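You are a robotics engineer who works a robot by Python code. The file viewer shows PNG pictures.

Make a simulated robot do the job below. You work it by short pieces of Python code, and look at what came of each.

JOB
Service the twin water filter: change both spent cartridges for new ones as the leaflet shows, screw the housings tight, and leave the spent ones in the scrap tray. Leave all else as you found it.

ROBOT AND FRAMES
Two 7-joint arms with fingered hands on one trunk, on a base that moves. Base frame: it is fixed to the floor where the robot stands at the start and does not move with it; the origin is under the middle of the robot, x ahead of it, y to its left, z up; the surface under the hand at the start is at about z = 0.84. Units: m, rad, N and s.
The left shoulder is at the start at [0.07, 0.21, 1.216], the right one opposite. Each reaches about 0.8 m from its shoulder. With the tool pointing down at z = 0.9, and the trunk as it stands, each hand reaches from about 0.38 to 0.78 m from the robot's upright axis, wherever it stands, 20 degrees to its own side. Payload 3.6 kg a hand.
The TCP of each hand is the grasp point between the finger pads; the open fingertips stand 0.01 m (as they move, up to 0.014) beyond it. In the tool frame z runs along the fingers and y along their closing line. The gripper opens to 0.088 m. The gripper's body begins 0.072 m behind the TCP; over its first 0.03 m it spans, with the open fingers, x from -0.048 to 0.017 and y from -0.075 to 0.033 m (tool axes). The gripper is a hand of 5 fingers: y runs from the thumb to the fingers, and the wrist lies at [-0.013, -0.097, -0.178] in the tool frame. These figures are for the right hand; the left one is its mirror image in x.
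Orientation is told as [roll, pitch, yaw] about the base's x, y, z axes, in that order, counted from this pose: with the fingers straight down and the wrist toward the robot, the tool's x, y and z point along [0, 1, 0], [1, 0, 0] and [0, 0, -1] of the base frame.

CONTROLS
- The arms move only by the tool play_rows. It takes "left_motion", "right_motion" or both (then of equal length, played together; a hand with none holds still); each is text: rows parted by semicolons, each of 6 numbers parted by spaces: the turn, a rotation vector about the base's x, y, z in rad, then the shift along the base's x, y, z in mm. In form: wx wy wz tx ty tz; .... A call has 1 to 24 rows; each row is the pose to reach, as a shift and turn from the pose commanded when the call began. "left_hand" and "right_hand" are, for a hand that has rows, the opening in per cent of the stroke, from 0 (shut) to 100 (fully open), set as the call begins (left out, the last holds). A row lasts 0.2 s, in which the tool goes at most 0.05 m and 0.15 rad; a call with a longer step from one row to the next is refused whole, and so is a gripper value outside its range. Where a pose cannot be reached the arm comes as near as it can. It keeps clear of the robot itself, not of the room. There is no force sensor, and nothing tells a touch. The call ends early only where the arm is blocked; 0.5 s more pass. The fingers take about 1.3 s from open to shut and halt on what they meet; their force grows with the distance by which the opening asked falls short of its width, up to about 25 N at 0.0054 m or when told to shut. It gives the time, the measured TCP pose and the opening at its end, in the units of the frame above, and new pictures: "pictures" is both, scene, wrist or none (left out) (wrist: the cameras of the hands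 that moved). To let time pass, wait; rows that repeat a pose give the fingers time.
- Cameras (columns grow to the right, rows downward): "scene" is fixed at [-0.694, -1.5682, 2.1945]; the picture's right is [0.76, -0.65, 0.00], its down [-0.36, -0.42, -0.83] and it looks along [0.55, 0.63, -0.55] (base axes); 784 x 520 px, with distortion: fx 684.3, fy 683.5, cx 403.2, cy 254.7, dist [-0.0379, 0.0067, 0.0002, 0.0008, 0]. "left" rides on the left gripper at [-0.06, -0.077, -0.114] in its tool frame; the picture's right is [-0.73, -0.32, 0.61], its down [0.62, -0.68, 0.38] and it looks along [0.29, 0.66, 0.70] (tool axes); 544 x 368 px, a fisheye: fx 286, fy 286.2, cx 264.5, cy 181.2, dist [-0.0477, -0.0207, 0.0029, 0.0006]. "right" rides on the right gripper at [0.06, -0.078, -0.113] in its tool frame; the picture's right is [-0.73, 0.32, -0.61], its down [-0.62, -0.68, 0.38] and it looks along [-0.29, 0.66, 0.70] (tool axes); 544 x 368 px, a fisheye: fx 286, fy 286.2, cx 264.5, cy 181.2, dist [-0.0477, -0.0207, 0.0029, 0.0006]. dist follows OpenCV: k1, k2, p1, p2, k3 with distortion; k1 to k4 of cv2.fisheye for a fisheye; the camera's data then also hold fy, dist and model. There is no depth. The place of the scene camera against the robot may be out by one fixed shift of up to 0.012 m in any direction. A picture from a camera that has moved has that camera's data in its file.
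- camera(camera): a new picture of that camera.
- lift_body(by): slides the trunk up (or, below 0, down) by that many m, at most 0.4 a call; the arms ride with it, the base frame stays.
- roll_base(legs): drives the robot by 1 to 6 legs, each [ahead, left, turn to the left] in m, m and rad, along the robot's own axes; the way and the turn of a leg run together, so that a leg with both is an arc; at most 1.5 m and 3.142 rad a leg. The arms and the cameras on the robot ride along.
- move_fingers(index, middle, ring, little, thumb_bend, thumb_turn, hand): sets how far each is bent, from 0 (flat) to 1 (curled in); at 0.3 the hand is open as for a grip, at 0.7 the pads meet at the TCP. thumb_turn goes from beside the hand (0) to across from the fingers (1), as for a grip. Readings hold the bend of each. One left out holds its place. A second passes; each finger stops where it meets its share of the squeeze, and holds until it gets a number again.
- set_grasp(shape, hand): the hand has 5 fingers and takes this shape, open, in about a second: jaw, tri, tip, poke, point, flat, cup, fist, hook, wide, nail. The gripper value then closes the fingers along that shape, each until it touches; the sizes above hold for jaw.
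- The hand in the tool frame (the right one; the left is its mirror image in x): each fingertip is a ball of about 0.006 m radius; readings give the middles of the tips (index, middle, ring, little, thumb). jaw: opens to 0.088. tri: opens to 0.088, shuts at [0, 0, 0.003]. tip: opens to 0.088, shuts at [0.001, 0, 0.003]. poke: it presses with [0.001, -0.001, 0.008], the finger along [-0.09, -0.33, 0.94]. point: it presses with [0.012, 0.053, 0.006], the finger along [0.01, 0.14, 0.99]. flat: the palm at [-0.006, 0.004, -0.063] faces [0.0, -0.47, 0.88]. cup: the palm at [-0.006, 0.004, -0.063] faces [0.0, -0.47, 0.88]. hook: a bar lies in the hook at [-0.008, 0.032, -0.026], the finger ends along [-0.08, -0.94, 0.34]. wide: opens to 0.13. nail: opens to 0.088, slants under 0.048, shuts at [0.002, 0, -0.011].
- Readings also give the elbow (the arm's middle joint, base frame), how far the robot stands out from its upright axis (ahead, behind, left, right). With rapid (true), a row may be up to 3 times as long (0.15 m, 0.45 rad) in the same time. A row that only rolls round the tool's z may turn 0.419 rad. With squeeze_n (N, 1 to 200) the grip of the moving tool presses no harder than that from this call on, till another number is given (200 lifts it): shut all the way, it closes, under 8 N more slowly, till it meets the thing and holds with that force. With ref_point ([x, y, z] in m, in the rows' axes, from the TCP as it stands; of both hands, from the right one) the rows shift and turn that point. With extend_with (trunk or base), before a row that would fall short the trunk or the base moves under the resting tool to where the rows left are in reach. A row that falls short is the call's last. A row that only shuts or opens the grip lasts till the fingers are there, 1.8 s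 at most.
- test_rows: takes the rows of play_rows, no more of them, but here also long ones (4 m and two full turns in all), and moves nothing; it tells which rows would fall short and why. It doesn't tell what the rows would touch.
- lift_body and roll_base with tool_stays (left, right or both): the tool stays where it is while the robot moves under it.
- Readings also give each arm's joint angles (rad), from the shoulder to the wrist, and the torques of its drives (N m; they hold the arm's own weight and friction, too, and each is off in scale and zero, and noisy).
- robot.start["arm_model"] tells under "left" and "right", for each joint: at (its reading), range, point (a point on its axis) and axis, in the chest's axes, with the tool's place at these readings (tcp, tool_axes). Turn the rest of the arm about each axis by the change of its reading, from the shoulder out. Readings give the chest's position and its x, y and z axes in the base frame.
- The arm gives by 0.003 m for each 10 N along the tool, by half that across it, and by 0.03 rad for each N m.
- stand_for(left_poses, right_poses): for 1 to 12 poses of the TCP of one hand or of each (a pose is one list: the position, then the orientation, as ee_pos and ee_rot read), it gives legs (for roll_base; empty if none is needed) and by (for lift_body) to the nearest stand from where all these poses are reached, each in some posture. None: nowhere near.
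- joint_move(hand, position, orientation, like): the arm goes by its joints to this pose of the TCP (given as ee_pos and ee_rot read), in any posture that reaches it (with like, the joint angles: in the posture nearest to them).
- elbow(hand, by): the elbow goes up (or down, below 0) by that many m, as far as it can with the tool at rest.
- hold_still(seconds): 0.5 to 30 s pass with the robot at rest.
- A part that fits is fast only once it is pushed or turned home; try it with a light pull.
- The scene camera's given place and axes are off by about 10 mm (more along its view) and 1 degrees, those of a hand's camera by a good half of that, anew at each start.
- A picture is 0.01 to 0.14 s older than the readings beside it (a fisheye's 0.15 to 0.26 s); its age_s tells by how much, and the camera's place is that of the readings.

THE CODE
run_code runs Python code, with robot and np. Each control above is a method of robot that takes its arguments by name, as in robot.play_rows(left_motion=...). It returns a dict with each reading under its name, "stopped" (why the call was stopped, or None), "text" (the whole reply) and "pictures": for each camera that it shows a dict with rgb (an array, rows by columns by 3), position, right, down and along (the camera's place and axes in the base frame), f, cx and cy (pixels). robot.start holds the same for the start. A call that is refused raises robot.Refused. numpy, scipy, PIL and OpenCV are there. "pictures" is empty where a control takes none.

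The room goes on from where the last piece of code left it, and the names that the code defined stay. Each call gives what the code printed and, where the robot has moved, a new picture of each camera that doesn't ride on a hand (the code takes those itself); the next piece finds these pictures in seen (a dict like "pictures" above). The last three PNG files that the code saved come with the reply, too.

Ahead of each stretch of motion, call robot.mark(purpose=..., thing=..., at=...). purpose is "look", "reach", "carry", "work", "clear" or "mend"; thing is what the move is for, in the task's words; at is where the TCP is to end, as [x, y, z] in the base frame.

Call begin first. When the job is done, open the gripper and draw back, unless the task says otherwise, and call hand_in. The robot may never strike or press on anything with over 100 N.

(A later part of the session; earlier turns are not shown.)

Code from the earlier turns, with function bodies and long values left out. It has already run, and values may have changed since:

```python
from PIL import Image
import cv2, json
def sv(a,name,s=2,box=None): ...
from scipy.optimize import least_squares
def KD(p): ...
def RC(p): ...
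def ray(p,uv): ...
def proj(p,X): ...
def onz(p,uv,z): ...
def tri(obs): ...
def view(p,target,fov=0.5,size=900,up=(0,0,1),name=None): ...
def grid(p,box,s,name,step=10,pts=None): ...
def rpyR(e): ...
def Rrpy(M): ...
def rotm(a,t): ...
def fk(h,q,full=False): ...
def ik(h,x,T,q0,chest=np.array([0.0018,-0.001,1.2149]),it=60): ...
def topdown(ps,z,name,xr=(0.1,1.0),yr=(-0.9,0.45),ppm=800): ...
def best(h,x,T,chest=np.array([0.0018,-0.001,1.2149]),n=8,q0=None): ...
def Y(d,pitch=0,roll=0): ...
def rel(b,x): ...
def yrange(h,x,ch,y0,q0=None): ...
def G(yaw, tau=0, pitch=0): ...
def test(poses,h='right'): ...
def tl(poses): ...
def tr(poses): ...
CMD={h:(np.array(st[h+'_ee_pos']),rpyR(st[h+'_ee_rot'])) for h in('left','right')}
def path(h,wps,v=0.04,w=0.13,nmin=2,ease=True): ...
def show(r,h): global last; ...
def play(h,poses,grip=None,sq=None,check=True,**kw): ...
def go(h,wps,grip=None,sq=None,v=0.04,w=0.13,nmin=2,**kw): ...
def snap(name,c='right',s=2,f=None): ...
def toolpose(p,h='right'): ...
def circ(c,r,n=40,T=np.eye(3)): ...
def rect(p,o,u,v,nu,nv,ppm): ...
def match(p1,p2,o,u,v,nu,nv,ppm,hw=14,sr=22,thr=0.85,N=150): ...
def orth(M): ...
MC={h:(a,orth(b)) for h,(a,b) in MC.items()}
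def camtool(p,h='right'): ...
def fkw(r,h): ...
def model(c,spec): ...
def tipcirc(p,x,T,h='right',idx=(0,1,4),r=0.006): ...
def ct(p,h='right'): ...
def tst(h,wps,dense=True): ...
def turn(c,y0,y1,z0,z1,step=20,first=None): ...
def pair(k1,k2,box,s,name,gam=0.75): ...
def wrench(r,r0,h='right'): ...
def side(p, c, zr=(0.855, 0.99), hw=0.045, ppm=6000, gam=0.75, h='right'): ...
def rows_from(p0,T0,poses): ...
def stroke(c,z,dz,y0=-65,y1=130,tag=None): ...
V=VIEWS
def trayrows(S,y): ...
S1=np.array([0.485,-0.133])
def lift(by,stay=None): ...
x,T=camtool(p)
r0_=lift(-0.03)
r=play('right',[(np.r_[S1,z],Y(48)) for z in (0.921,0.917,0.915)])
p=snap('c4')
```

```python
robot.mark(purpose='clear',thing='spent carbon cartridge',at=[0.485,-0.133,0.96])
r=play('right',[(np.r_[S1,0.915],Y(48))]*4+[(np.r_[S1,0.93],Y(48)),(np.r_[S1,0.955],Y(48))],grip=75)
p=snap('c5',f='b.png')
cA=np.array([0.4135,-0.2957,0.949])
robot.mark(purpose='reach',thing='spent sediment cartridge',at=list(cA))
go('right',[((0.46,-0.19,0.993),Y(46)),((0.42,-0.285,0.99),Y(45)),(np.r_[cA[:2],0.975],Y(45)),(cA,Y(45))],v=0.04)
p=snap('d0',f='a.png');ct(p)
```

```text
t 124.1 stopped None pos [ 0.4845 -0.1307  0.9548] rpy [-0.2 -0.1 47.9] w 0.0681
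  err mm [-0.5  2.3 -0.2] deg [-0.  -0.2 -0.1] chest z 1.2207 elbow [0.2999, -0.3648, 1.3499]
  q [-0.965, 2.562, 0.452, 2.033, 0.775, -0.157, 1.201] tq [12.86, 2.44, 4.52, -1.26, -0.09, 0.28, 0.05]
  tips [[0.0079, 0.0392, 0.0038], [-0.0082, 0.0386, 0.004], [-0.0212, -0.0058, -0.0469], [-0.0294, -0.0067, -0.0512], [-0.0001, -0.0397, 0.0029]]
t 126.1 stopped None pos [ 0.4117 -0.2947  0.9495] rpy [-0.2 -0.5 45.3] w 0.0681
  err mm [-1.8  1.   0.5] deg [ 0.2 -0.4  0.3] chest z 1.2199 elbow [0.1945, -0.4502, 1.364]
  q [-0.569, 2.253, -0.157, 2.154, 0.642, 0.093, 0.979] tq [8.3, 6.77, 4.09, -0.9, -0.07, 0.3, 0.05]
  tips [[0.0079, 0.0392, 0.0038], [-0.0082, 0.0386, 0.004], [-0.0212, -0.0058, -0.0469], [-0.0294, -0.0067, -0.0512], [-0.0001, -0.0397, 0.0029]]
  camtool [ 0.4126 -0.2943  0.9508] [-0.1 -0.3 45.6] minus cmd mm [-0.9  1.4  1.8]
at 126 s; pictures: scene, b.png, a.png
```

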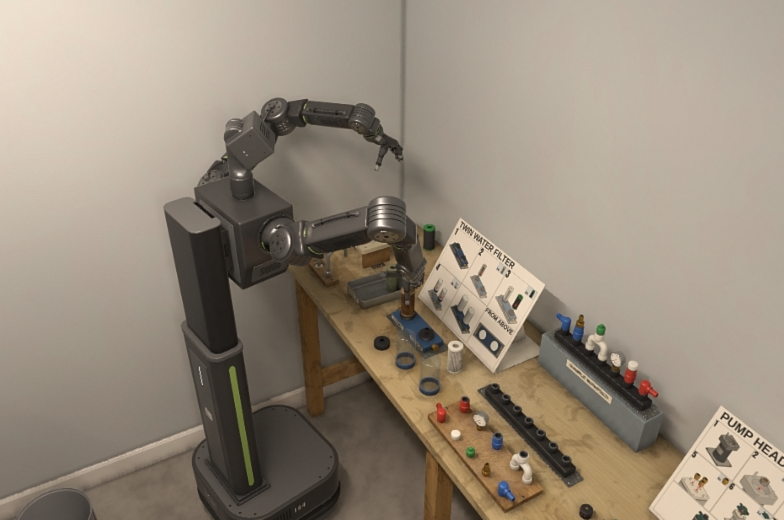

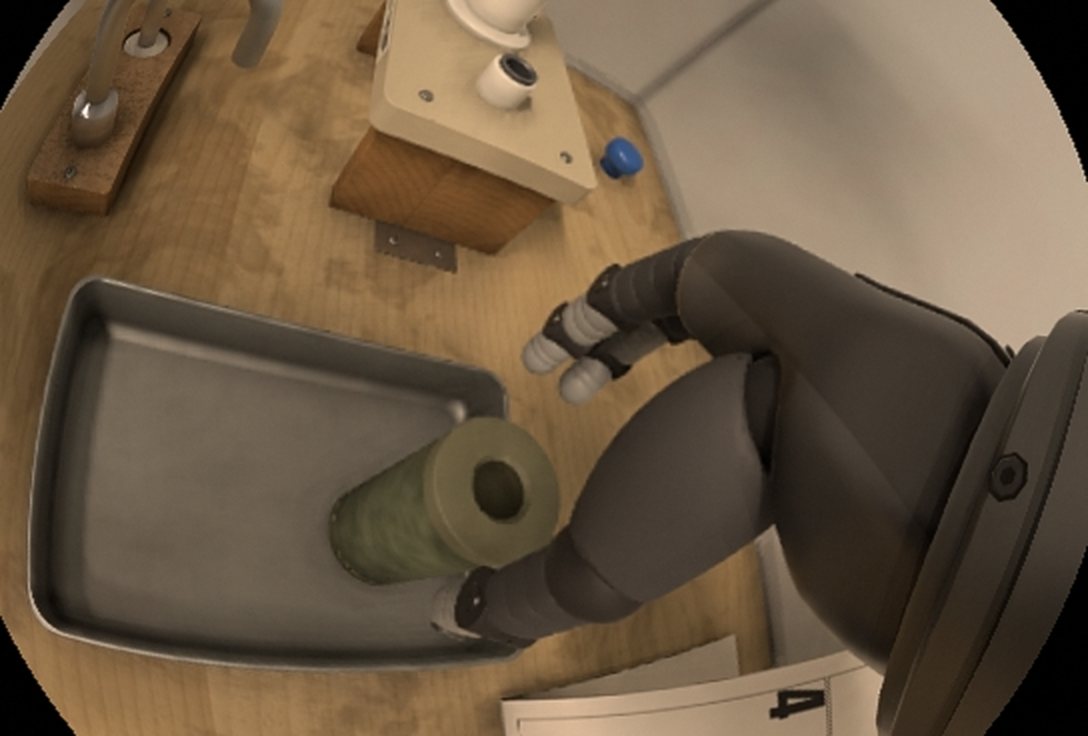

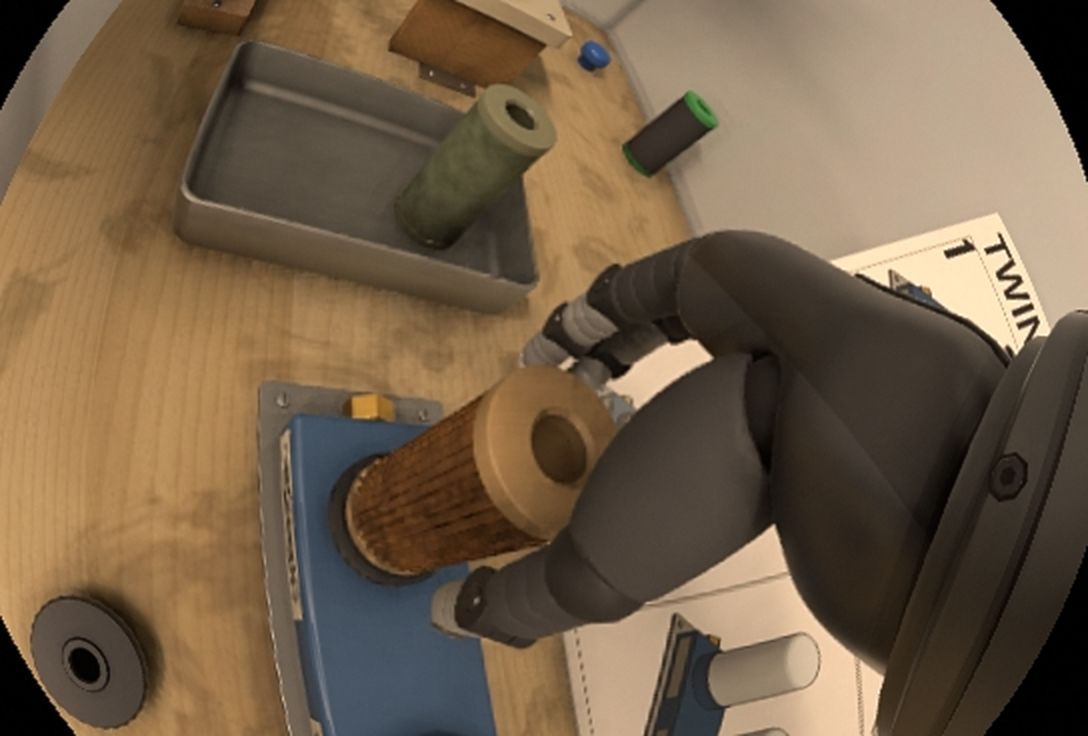

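```python
cA=np.array([0.4127,-0.2950,0.949])
robot.mark(purpose='work',thing='pull spent sediment cartridge',at=[0.4127,-0.295,0.99])
r=play('right',[(cA,Y(45))]*5,grip=0,sq=18)
p=snap('d1');ct(p)
r=play('right',[(np.r_[cA[:2],z],Y(45)) for z in (0.952,0.956,0.961,0.968,0.978,0.988)])
p=snap('d2');ct(p)
pair('d1','d2',(100,160,330,330),4,'a.png')
S2=np.array([0.405,-0.118])
for y in [50,65,80]:print(y,tst('right',[((0.408,-0.2,0.988),Y((45+y)/2)),(np.r_[S2+[0,-0.005],0.97],Y(y)),(np.r_[S2,0.915],Y(y))]))
```

```text
t 128.4 stopped None pos [ 0.4113 -0.2943  0.9475] rpy [-0.2 -0.5 45.3] w 0.035
  err mm [-1.4  0.7 -1.5] deg [ 0.2 -0.4  0.3] chest z 1.2199 elbow [0.1964, -0.4517, 1.3642]
  q [-0.569, 2.248, -0.155, 2.159, 0.642, 0.084, 0.976] tq [9.17, 6.84, 4.05, -0.48, -0.01, 0.39, 0.1]
  tips [[0.0071, 0.0219, 0.0034], [-0.0067, 0.021, 0.0034], [-0.02, -0.0064, -0.0525], [-0.03, -0.007, -0.0574], [-0.0002, -0.0265, 0.0022]]
  camtool [ 0.4123 -0.2913  0.9482] [-0.2 -0.3 45.5] minus cmd mm [-0.4  3.7 -0.8]
t 130.1 stopped None pos [ 0.4109 -0.2933  0.9883] rpy [-0.1 -0.4 45.2] w 0.0318
  err mm [-1.8  1.7  0.3] deg [ 0.2 -0.4  0.2] chest z 1.2198 elbow [0.1855, -0.4273, 1.406]
  q [-0.435, 2.372, -0.243, 2.194, 0.674, 0.176, 1.037] tq [8.84, 7.63, 3.65, -1.49, 0.08, 0.42, 0.12]
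  tips [[0.007, 0.0215, 0.0036], [-0.0086, 0.0203, 0.0027], [-0.0214, -0.0043, -0.055], [-0.0309, -0.0058, -0.0595], [0.0002, -0.0262, 0.0026]]
  camtool [ 0.4114 -0.2923  0.9904] [-0.2 -0.4 45.5] minus cmd mm [-1.3  2.7  2.4]
50 ok
65 ok
80 ok
at 130 s; pictures: scene, a.png
```

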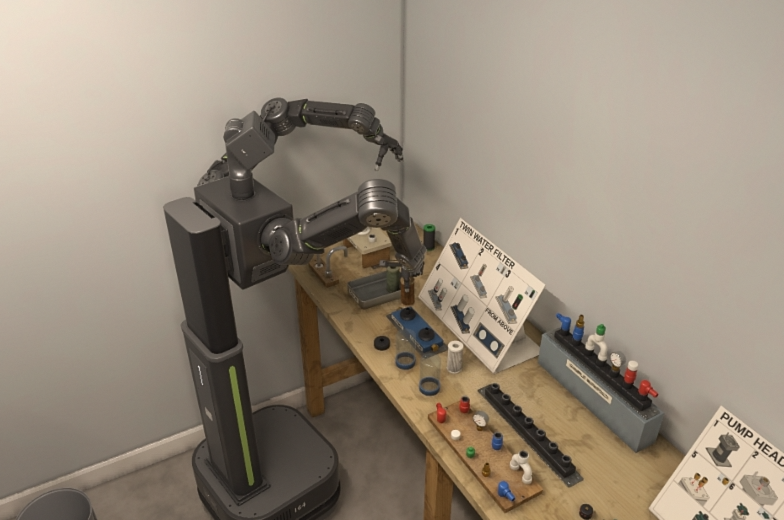

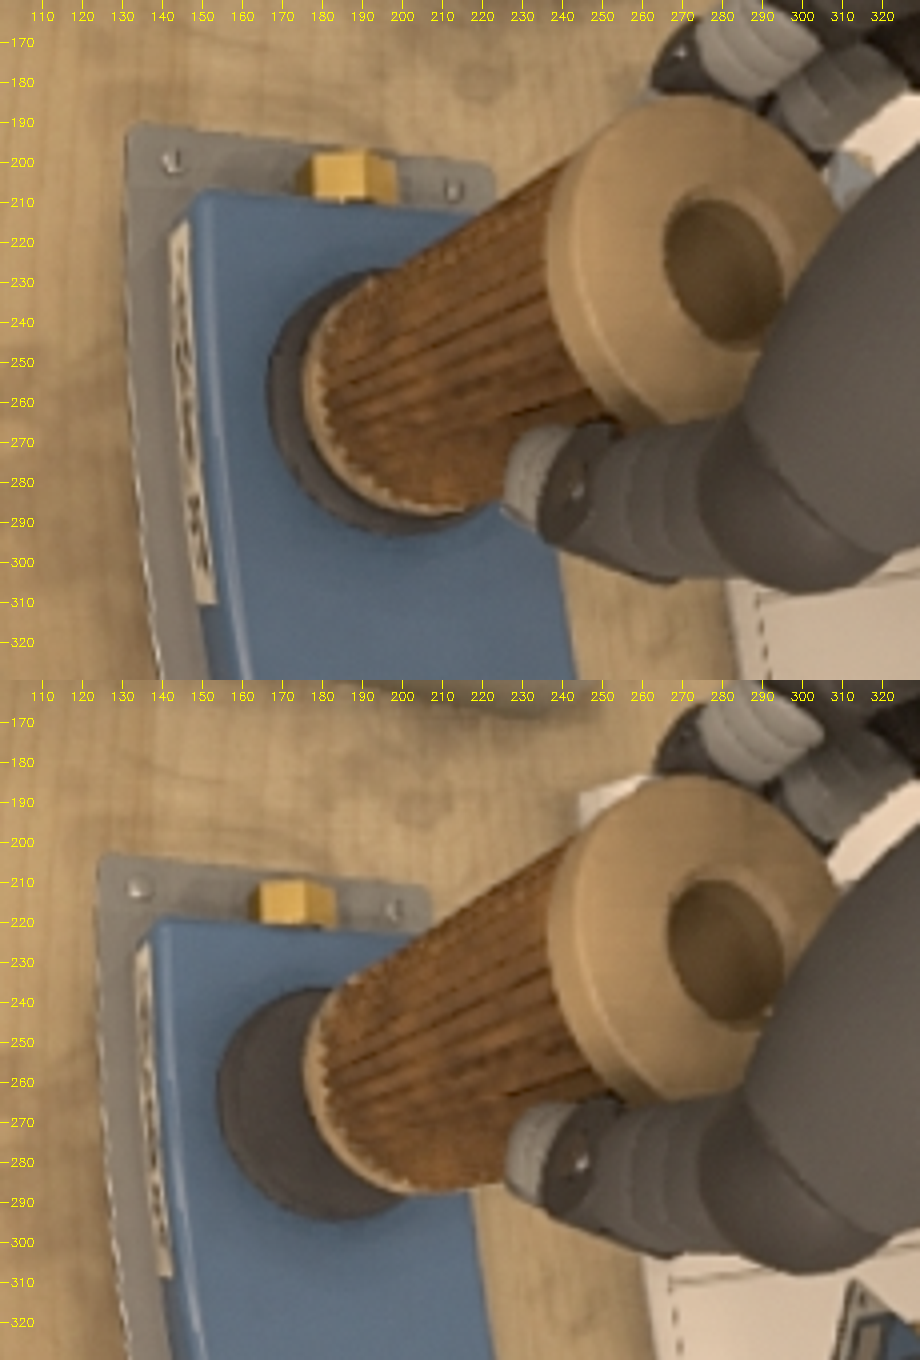

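```python
robot.mark(purpose='carry',thing='spent sediment cartridge to scrap tray',at=[0.405,-0.118,0.915])
ps=path('right',[((0.408,-0.2,0.988),Y(56)),(np.r_[S2+[0,-0.006],0.972],Y(68)),(np.r_[S2,0.93],Y(70))],v=0.04)+[(np.r_[S2,z],Y(70)) for z in (0.922,0.917,0.9145)]
r=play('right',ps)
p=snap('d3',f='a.png');ct(p)
```

```text
t 132.3 stopped None pos [ 0.4034 -0.1165  0.9145] rpy [-0.3 -0.2 70.1] w 0.0317
  err mm [-1.6  1.5  0. ] deg [ 0.1 -0.3  0.1] chest z 1.2199 elbow [0.3048, -0.3863, 1.3172]
  q [-1.073, 2.498, 0.452, 2.159, 0.607, -0.082, 0.951] tq [10.67, 1.78, 4.11, 0.29, -0.13, 0.18, 0.03]
  tips [[0.007, 0.0215, 0.0036], [-0.0086, 0.0203, 0.0027], [-0.0214, -0.0043, -0.055], [-0.0309, -0.0058, -0.0595], [-0.0009, -0.0263, 0.0016]]
  camtool [ 0.405  -0.1159  0.9154] [-0.3 -0.1 70.5] minus cmd mm [-0.   2.1  0.9]
at 132 s; pictures: scene, a.png
```

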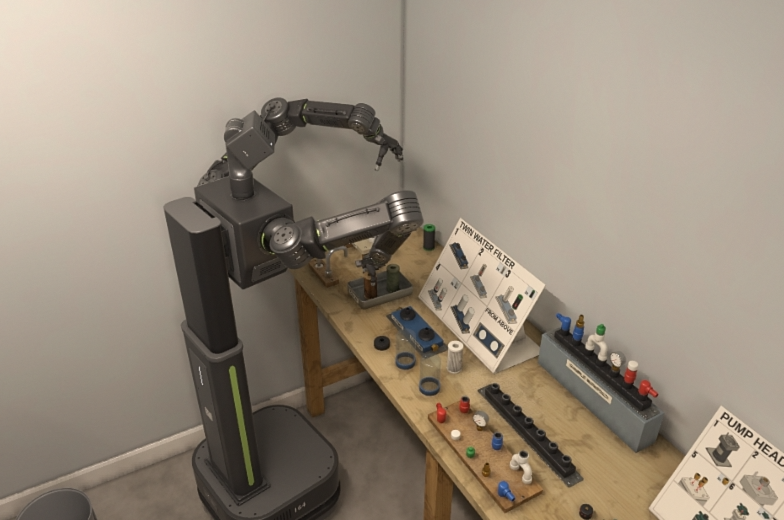

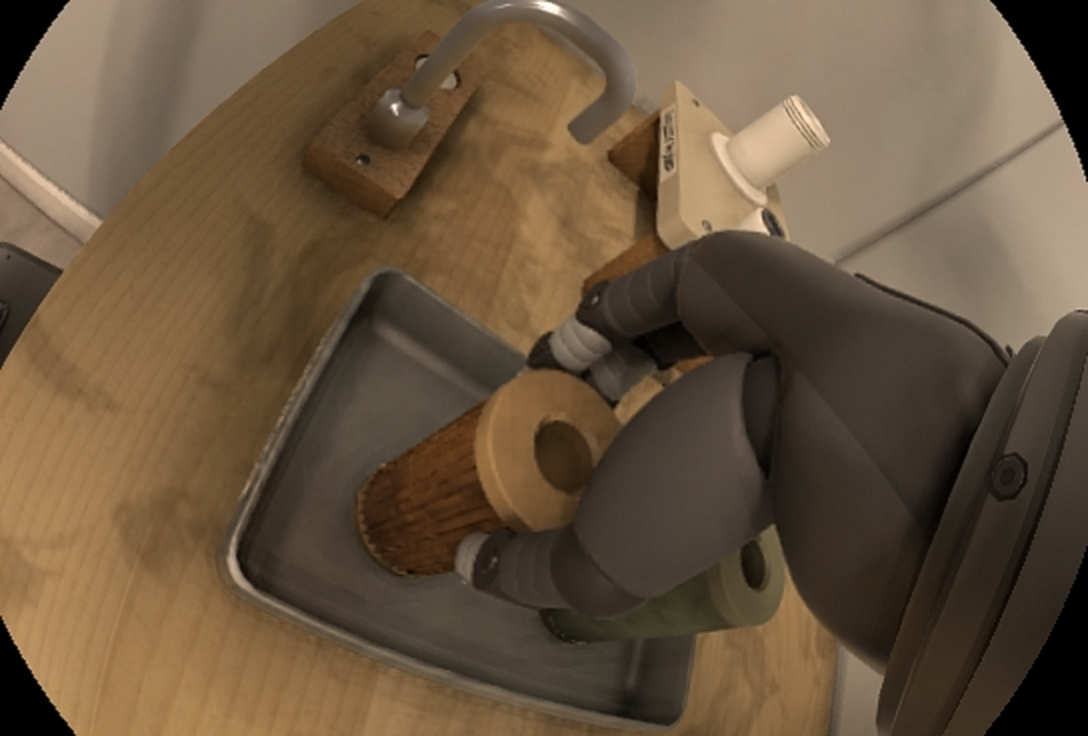

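```python
robot.mark(purpose='clear',thing='spent sediment cartridge',at=[0.405,-0.118,0.96])
r=play('right',[(np.r_[S2,0.9145],Y(70))]*4+[(np.r_[S2,0.93],Y(70)),(np.r_[S2+[0,-0.003],0.958],Y(70))],grip=75)
cW=np.array([0.3757,-0.5455,0.913])
robot.mark(purpose='reach',thing='new sediment cartridge',at=list(cW))
go('right',[((0.402,-0.2,0.975),Y(66)),((0.385,-0.46,0.975),Y(52)),(np.r_[cW[:2],0.958],Y(45))],v=0.045)
p=snap('w0',f='a.png');ct(p)
grid(p,(130,0,290,160),7,'b.png')
```

```text
t 135.1 stopped None pos [ 0.4041 -0.1185  0.9578] rpy [-0.3 -0.2 70.1] w 0.0669
  err mm [-0.9  2.5 -0.2] deg [ 0.1 -0.4  0.1] chest z 1.22 elbow [0.2878, -0.3699, 1.3681]
  q [-0.876, 2.557, 0.358, 2.215, 0.674, 0.005, 0.993] tq [11.83, 2.85, 4.02, -0.88, 0.03, 0.4, 0.12]
  tips [[0.0064, 0.0377, 0.0044], [-0.0068, 0.039, 0.0031], [-0.0208, -0.0047, -0.0473], [-0.0316, -0.0074, -0.0515], [0.0004, -0.0385, 0.0035]]
t 137.9 stopped None pos [ 0.3737 -0.5444  0.9588] rpy [-0.1 -0.2 45.1] w 0.0669
  err mm [-2.   1.1  0.8] deg [ 0.1 -0.2  0.1] chest z 1.2207 elbow [0.1697, -0.4742, 1.3478]
  q [-0.511, 2.169, -0.656, 1.471, 0.459, 0.881, 0.951] tq [7.01, 11.83, 2.6, -2.94, 0.2, 0.28, 0.05]
  tips [[0.0064, 0.0377, 0.0044], [-0.0068, 0.039, 0.0031], [-0.0208, -0.0047, -0.0473], [-0.0316, -0.0074, -0.0515], [0.0004, -0.0385, 0.0035]]
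  camtool [ 0.3737 -0.5434  0.959 ] [-0.  -0.3 45.2] minus cmd mm [-2.   2.1  1. ]
at 138 s; pictures: scene, a.png, b.png
```

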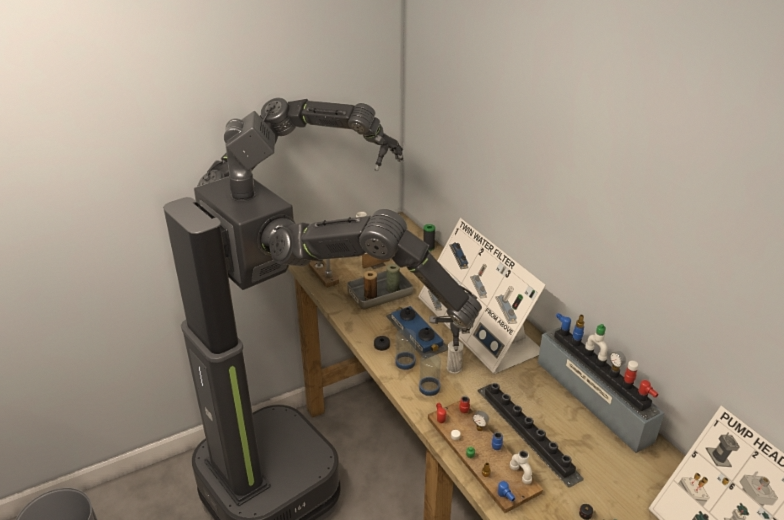

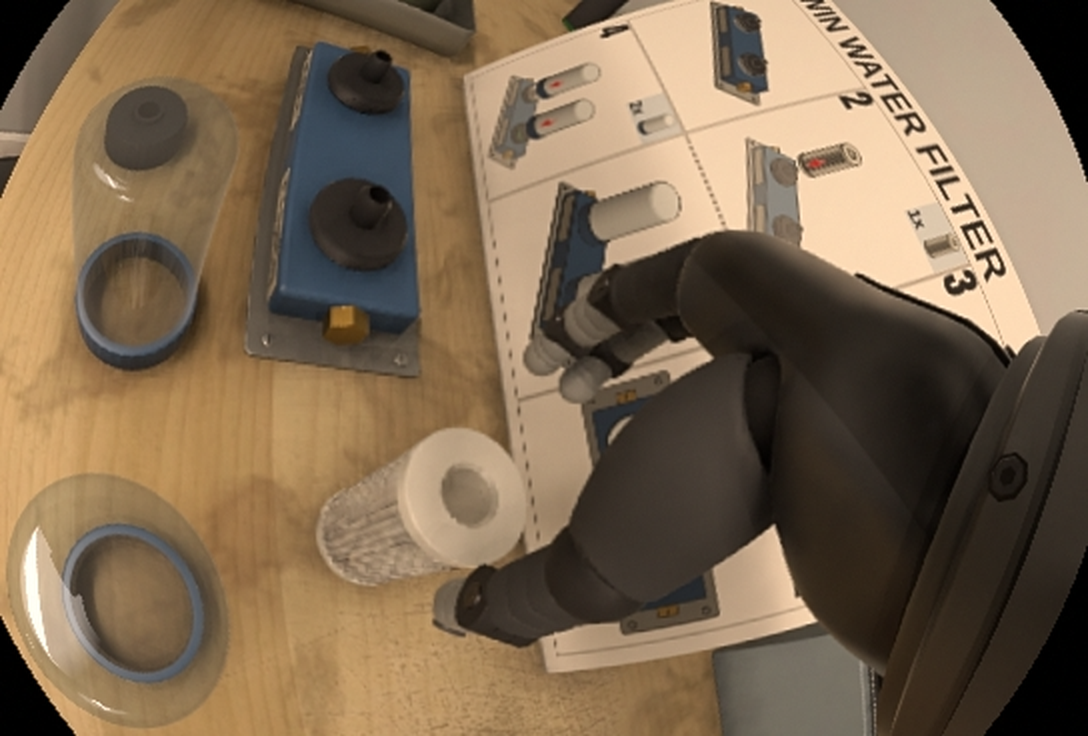

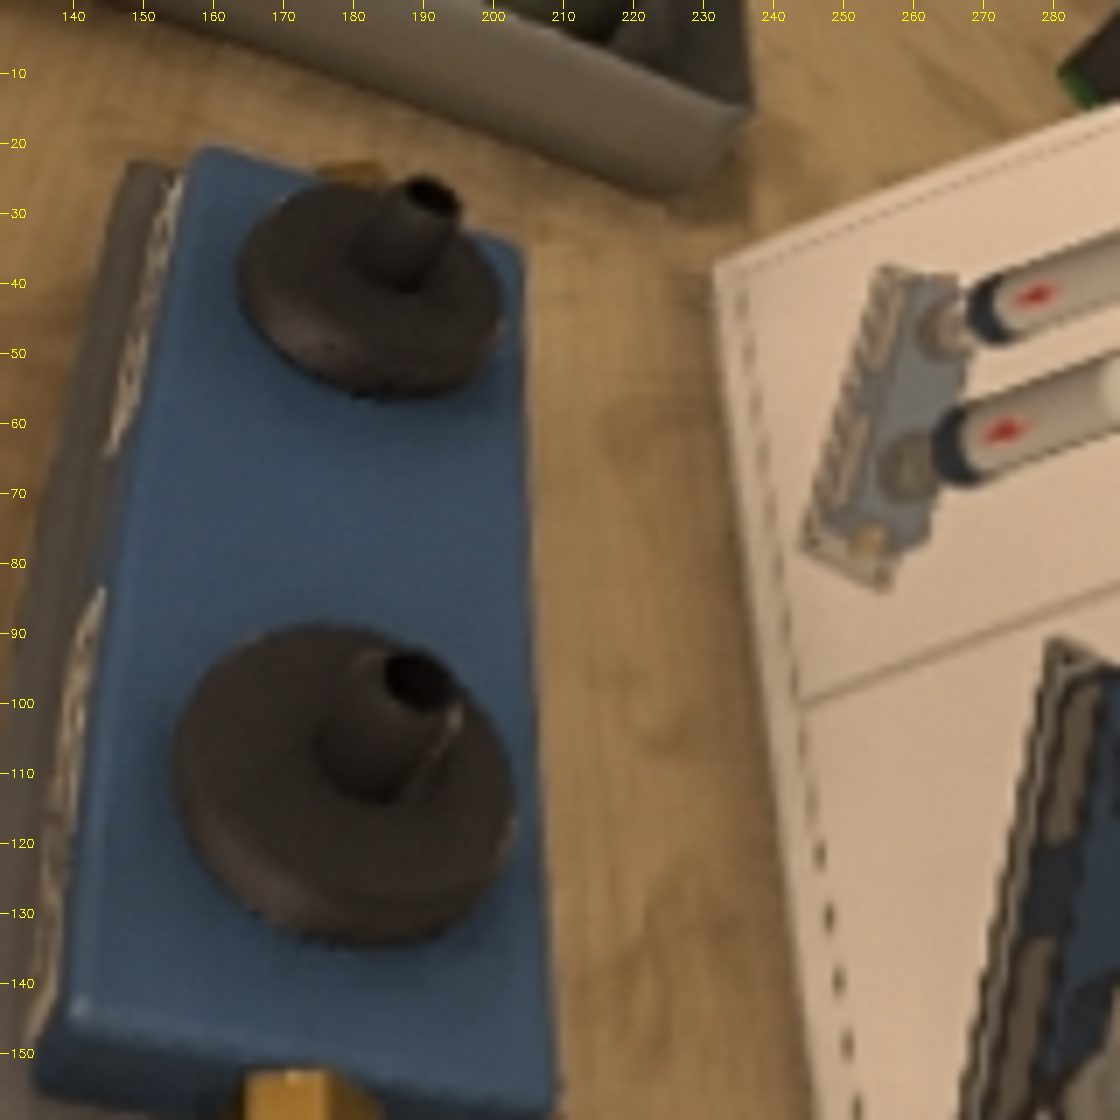

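```python
p=V['w0']
print('white',onz(p,(234.3,247.3),0.930),onz(p,(234.3,247.3),0.932))
def zat(p,uv,c):
    o,d=ray(p,uv);t=(np.array(c[:2])-o[:2])@d[:2]/(d[:2]@d[:2]);return o+t*d
print('spigot B top',zat(p,(189.3,96.7),(0.3917,-0.4032)),'foot',zat(p,(182,106.5),(0.3917,-0.4032)))
print('spigot A top',zat(p,(191,27.7),(0.4117,-0.293)))
grid(p,(150,190,290,310),8,'a.png',pts=np.vstack([circ((0.3745,-0.5436,0.930),0.0225),circ((0.3745,-0.5436,0.930),0.009),circ((0.3745,-0.5436,0.84),0.0225)]))
```

```text
white [ 0.3727 -0.5443  0.93  ] [ 0.3714 -0.5444  0.932 ]
spigot B top [ 0.3915 -0.403   0.8913] foot [ 0.3913 -0.4029  0.8755]
spigot A top [ 0.4107 -0.2925  0.8908]
at 138 s; pictures: a.png
```

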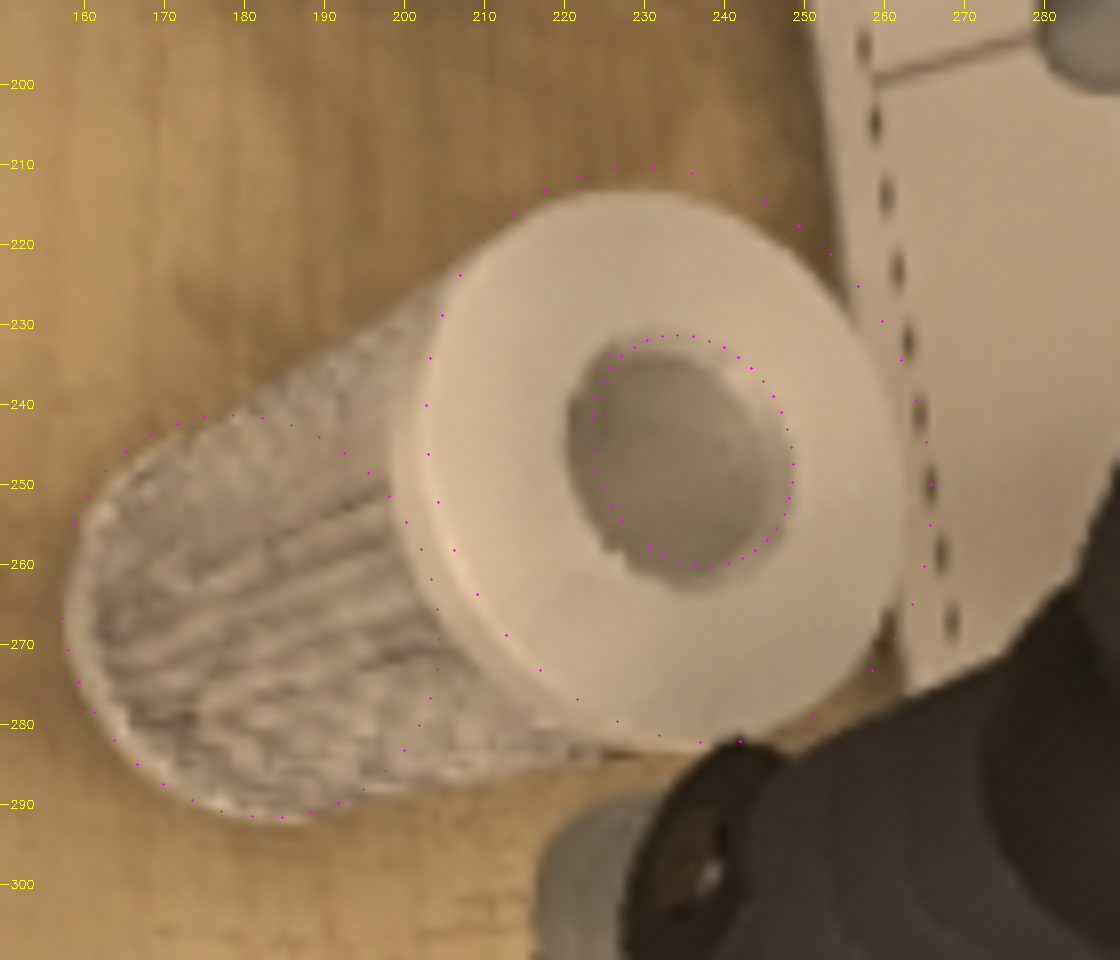

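```python
cW=np.array([0.3757,-0.546,0.913])
go('right',[(cW,Y(45))],v=0.025)
r=play('right',[(cW,Y(45))]*5,grip=0,sq=18)
p=snap('w1');ct(p)
cA=np.array([0.4130,-0.2953,0.949])
robot.mark(purpose='carry',thing='new sediment cartridge to left seat',at=list(cA))
go('right',[(cW+[0,0.002,0.04],Y(45)),((0.385,-0.48,0.99),Y(45)),((0.408,-0.33,0.99),Y(45)),(np.r_[cA[:2],0.974],Y(45))],v=0.04)
p=snap('w2');ct(p)
ims=[grid(V[k],(120,170,320,310),4,None) for k in ['d1','w1','d2','w2']]
Image.fromarray(np.vstack([np.hstack(ims[:2]),np.hstack(ims[2:])])).save('a.png')
```

```text
t 138.9 stopped None pos [ 0.3749 -0.5446  0.9135] rpy [-0.1 -0.2 45.1] w 0.0669
  err mm [-0.8  1.4  0.5] deg [ 0.1 -0.2  0.1] chest z 1.2207 elbow [0.1705, -0.4876, 1.3119]
  q [-0.644, 2.068, -0.531, 1.414, 0.426, 0.827, 0.927] tq [7.05, 10.6, 2.9, -3.0, 0.18, 0.29, 0.1]
  tips [[0.0064, 0.0377, 0.0044], [-0.0068, 0.039, 0.0031], [-0.0208, -0.0047, -0.0473], [-0.0316, -0.0074, -0.0515], [0.0004, -0.0385, 0.0035]]
t 141.3 stopped None pos [ 0.3751 -0.5447  0.9134] rpy [-0.2 -0.2 45.1] w 0.0309
  err mm [-0.6  1.3  0.4] deg [ 0.  -0.3  0.1] chest z 1.2207 elbow [0.1705, -0.4876, 1.3119]
  q [-0.644, 2.066, -0.531, 1.414, 0.426, 0.826, 0.927] tq [7.31, 10.83, 2.65, -2.84, 0.2, 0.36, 0.08]
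  tips [[0.0079, 0.021, 0.0045], [-0.0069, 0.0209, 0.0034], [-0.021, -0.0051, -0.0522], [-0.0302, -0.0056, -0.0569], [-0.001, -0.0261, 0.0029]]
  camtool [ 0.3746 -0.5442  0.9138] [-0.1 -0.1 45.3] minus cmd mm [-1.1  1.8  0.8]
t 143.6 stopped None pos [ 0.4116 -0.293   0.9739] rpy [-0.1 -0.1 45.3] w 0.0306
  err mm [-1.4  2.3 -0.1] deg [ 0.  -0.2  0.3] chest z 1.2201 elbow [0.1937, -0.4362, 1.3961]
  q [-0.483, 2.332, -0.213, 2.182, 0.665, 0.138, 1.018] tq [9.38, 7.2, 4.16, -0.96, -0.07, 0.29, 0.06]
  tips [[0.0076, 0.0218, 0.0042], [-0.0069, 0.0209, 0.0034], [-0.0204, -0.0035, -0.0552], [-0.0317, -0.0054, -0.0596], [0.002, -0.0262, 0.0035]]
  camtool [ 0.4117 -0.2922  0.9747] [-0.1 -0.1 45.4] minus cmd mm [-1.3  3.1  0.7]
at 144 s; pictures: scene, a.png
```

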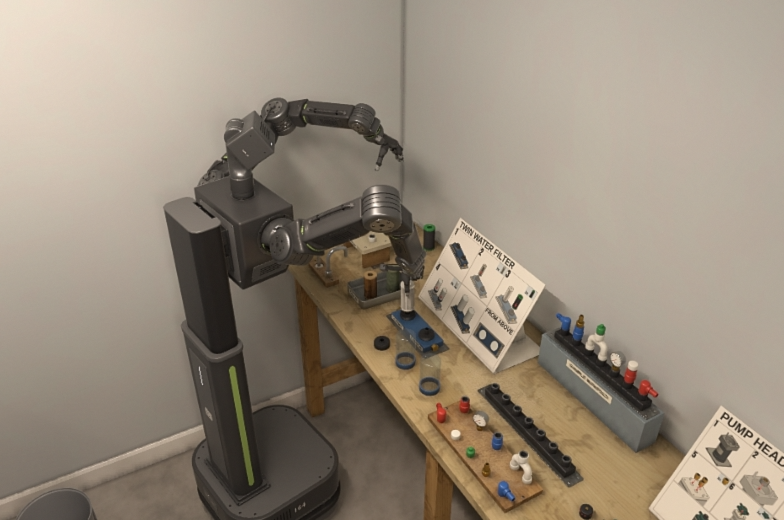

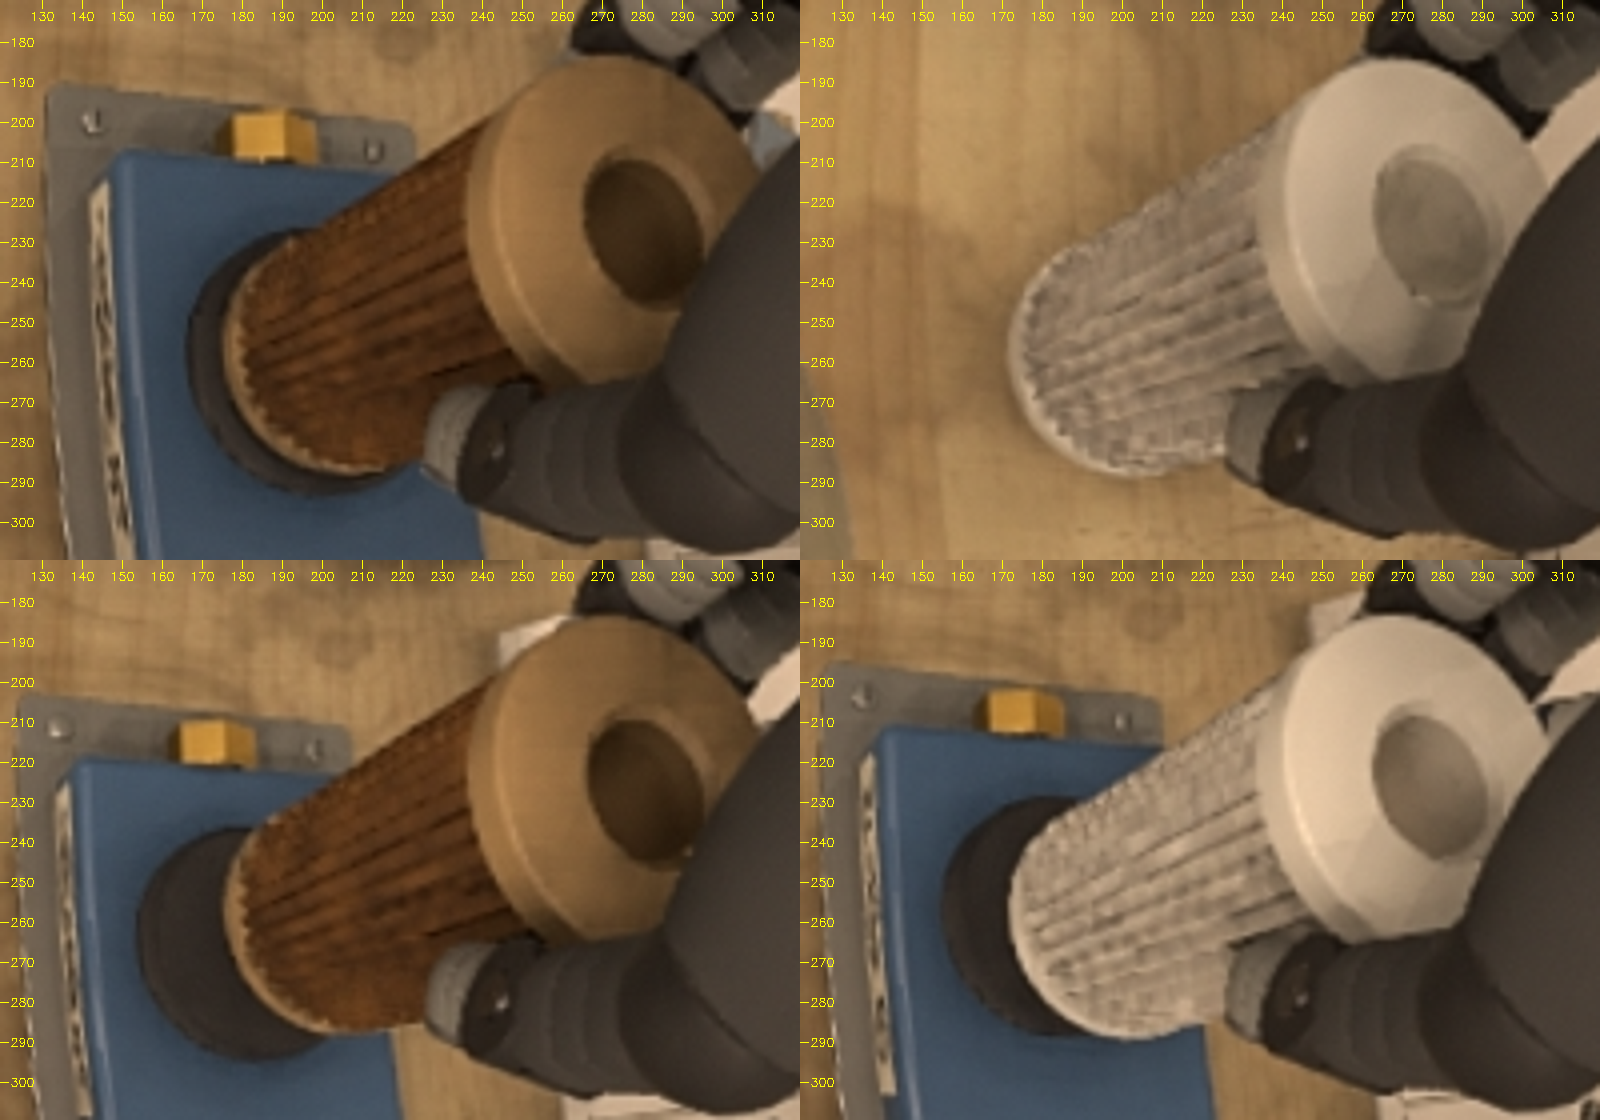

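```python
p=snap('w2b');print(p['age_s'],V['w2']['age_s']);ct(p)
ims=[grid(V[k],(120,170,320,310),4,None) for k in ['w2','w2b']]
Image.fromarray(np.hstack(ims)).save('a.png')
```

```text
0.229 0.229
  camtool [ 0.4117 -0.2922  0.9747] [-0.1 -0.1 45.4] minus cmd mm [-1.3  3.1  0.7]
at 144 s; pictures: a.png
```

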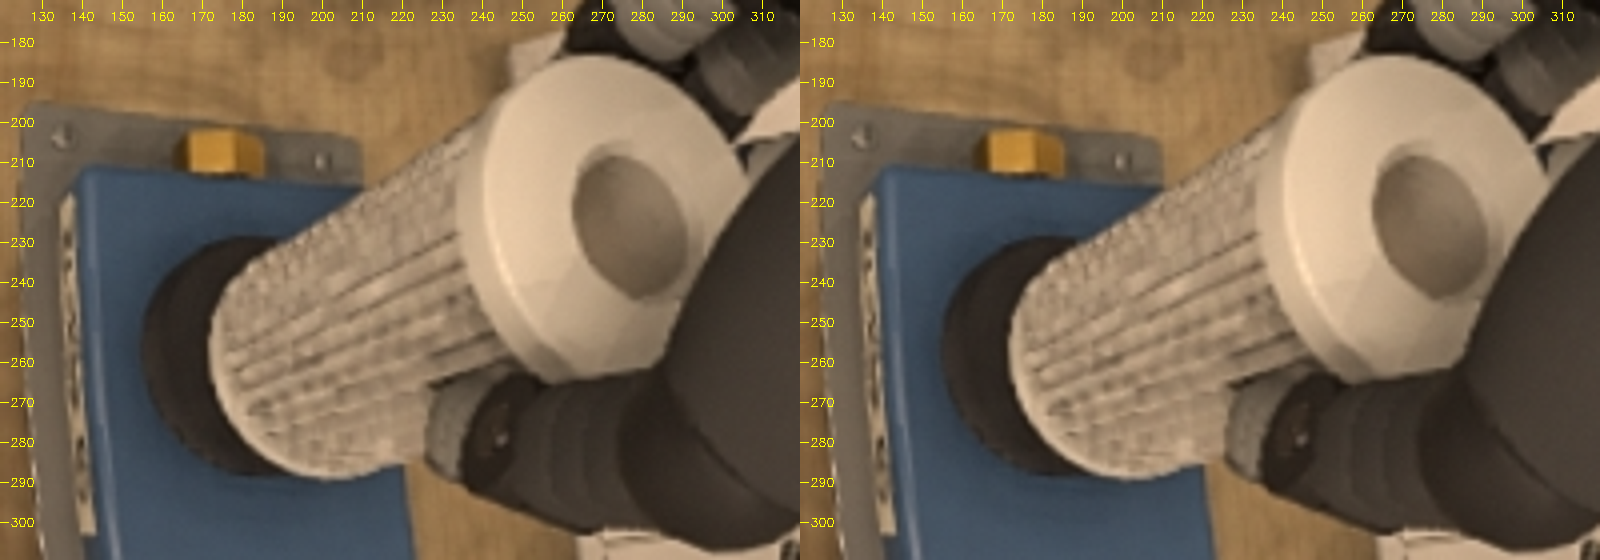

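```python
def rest(name,h='right',f=None):
    global last;last=robot.hold_still(seconds=0.5);p=snap(name,h,f=f);ct(p,h);return p
p=rest('w2b')
ims=[grid(V[k],(120,170,320,310),4,None) for k in ['w2','w2b']]
Image.fromarray(np.hstack(ims)).save('a.png')
```

```text
camtool [ 0.4128 -0.2927  0.9742] [-0.3 -0.3 45.3] minus cmd mm [-0.2  2.6  0.2]
at 144 s; pictures: scene, a.png
```

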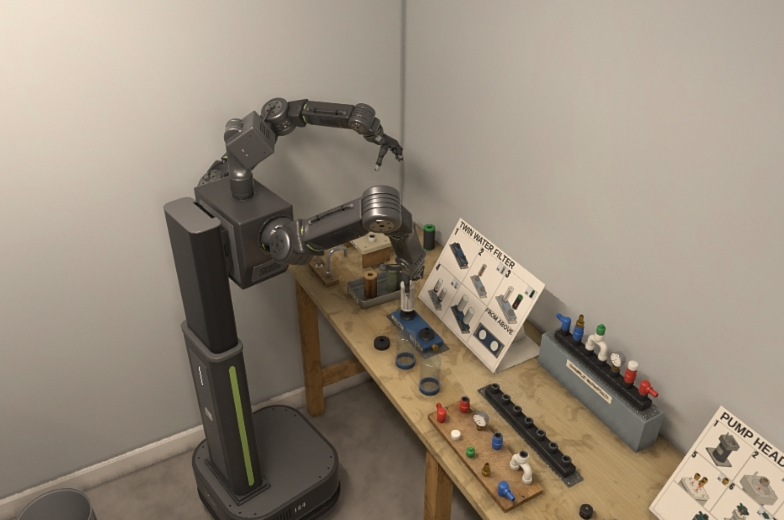

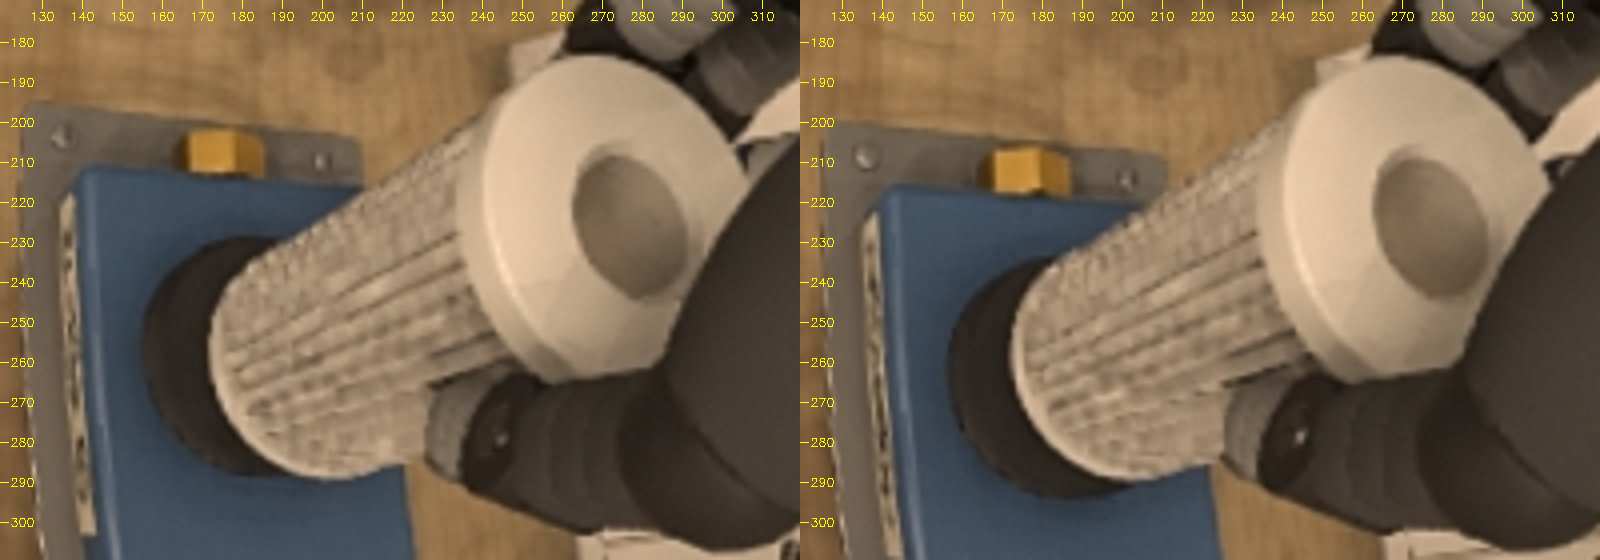

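```python
from scipy.ndimage import map_coordinates, gaussian_filter
def toolcam(p,h='right'):
    q=dict(p);q['position']=MC[h][0];q['right'],q['down'],q['along']=MC[h][1];return q
def fitcirc(q,c,r,a0,a1,sr=4,freer=False,T=np.eye(3),n=30,iters=3):
    img=gaussian_filter(q['rgb'].astype(float),(0.6,0.6,0));c=np.array(c,float);ang=np.radians(np.linspace(a0,a1,n));dirs=np.c_[np.cos(ang),np.sin(ang),0*ang]@T.T
    for it in range(iters):
        uv=proj(q,c+r*dirs);tg=proj(q,c+r*(np.c_[np.cos(ang+.01),np.sin(ang+.01),0*ang]@T.T))-uv;nr=np.c_[tg[:,1],-tg[:,0]];nr/=np.linalg.norm(nr,axis=1)[:,None]
        s=np.arange(-sr,sr+.01,0.2) if it==0 else np.arange(-2,2.01,0.1);pp=uv[:,None]+nr[:,None]*s[None,:,None]
        pr=np.stack([map_coordinates(img[...,k],[pp[...,1],pp[...,0]],order=3) for k in range(3)],-1)
        g=np.linalg.norm(np.gradient(pr,axis=1),axis=-1);e=pp[np.arange(n),g.argmax(1)]
        def res(v): return ((proj(q,c+T@[v[0],v[1],0]+(r+(v[2] if freer else 0))*dirs)-e)*nr).sum(1)
        so=least_squares(res,np.zeros(3),loss='soft_l1',f_scale=0.3,x_scale=1e-3);c=c+T@[so.x[0],so.x[1],0];r+=so.x[2] if freer else 0
    return c,r,round(float(np.median(abs(so.fun))),2),e
def draw(q,es,box,s):
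    im=grid(q,box,s,None)
    for e in es:
        for u,v in e: cv2.circle(im,(int((u-box[0]+.5)*s),int((v-box[1]+.5)*s)),1,(0,255,255),-1)
    return im
ims=[]
for k,zt,x0 in [('d1',0.9497,0.0),('w2b',0.9747,0.002)]:
    q=toolcam(V[k])
    c1,r1,f1,e1=fitcirc(q,(x0,-0.001,0.074),0.0225,-125,15,sr=2.5)
    c2,r2,f2,e2=fitcirc(q,(0,-0.001,zt-0.864),0.026,-110,40,sr=3)
    print(k,c1,f1,c2,f2,'seat-cart mm',(c2-c1)[:2]*1000);ims.append(draw(q,[e1,e2],(140,210,250,310),6))
Image.fromarray(np.hstack(ims)).save('a.png')
```

```text
d1 [-0.0007  0.0002  0.074 ] 0.19 [-0.0009  0.0001  0.0857] 0.1 seat-cart mm [-0.1418 -0.1164]
w2b [ 0.0005 -0.002   0.074 ] 0.2 [-0.0005  0.0002  0.1107] 0.11 seat-cart mm [-1.0733  2.1745]
at 144 s; pictures: a.png
```

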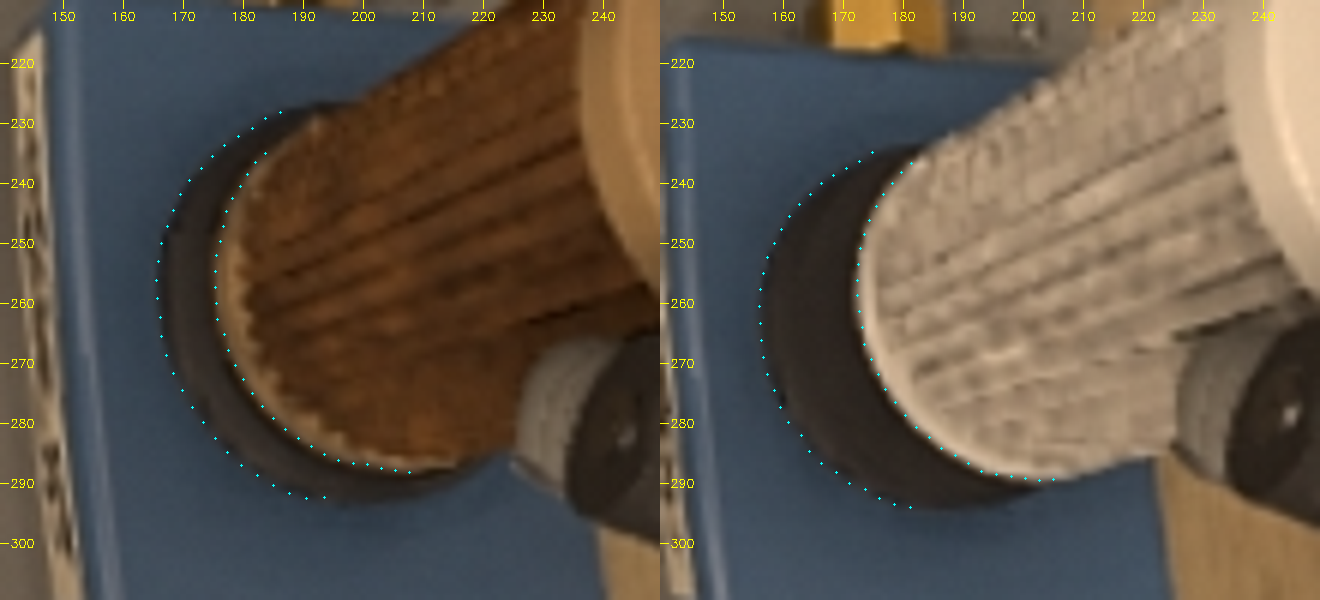

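```python
robot.mark(purpose='work',thing='seat new sediment cartridge',at=[0.414,-0.2958,0.947])
c0=CMD['right'][0][:2].copy()
ps=[(np.r_[c0+np.array(d)/1000,z],Y(45)) for d,z in [((1.8,0.6),0.971),((2.0,0.7),0.967),((2.0,0.7),0.963),((1.7,0.2),0.958),((1.3,-0.3),0.953),((1.1,-0.5),0.949)]]
r=play('right',ps);p=rest('w3');print(wrench(last,V['w2b']['r']))
def seatfit(k,zc,r=0.0225,x0=0.0,y0=-0.001,h='right'):
    q=toolcam(V[k]);zt=camtool(V[k])[0][2]
    c1,r1,f1,e1=fitcirc(q,(x0,y0,zc),r,-125,15,sr=2.5)
    c2,r2,f2,e2=fitcirc(q,(0,-0.001,zt-0.864),0.026,-110,40,sr=3)
    print(k,c1,f1,c2,f2,'seat-cart mm',(c2-c1)[:2]*1000);return draw(q,[e1,e2],(140,180,320,310),4)
Image.fromarray(np.hstack([seatfit('d1',0.074),seatfit('w3',0.074)])).save('a.png')
```

```text
t 145.6 stopped None pos [ 0.4147 -0.2934  0.9504] rpy [-0.2 -0.2 45.1] w 0.0311
  err mm [0.6 2.4 1.4] deg [ 0.  -0.3  0.1] chest z 1.2213 elbow [0.1976, -0.451, 1.3656]
  q [-0.571, 2.255, -0.152, 2.152, 0.646, 0.089, 0.981] tq [6.8, 6.65, 3.12, 0.01, -0.18, 0.08, 0.0]
  tips [[0.0076, 0.0218, 0.0042], [-0.008, 0.0208, 0.0032], [-0.0204, -0.0035, -0.0552], [-0.0317, -0.0054, -0.0596], [-0.0004, -0.0259, 0.0026]]
  camtool [ 0.4135 -0.2929  0.9513] [-0.2 -0.4 45.2] minus cmd mm [-0.6  2.9  2.3]
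[-2.03  2.09 -5.13 -0.32 -0.4  -0.26]
d1 [-0.0007  0.0002  0.074 ] 0.19 [-0.0006 -0.0003  0.0842] 0.11 seat-cart mm [ 0.1386 -0.5439]
w3 [ 0.0012 -0.0019  0.074 ] 0.19 [ 0.0008 -0.001   0.0873] 0.2 seat-cart mm [-0.454  0.863]
at 146 s; pictures: scene, a.png
```

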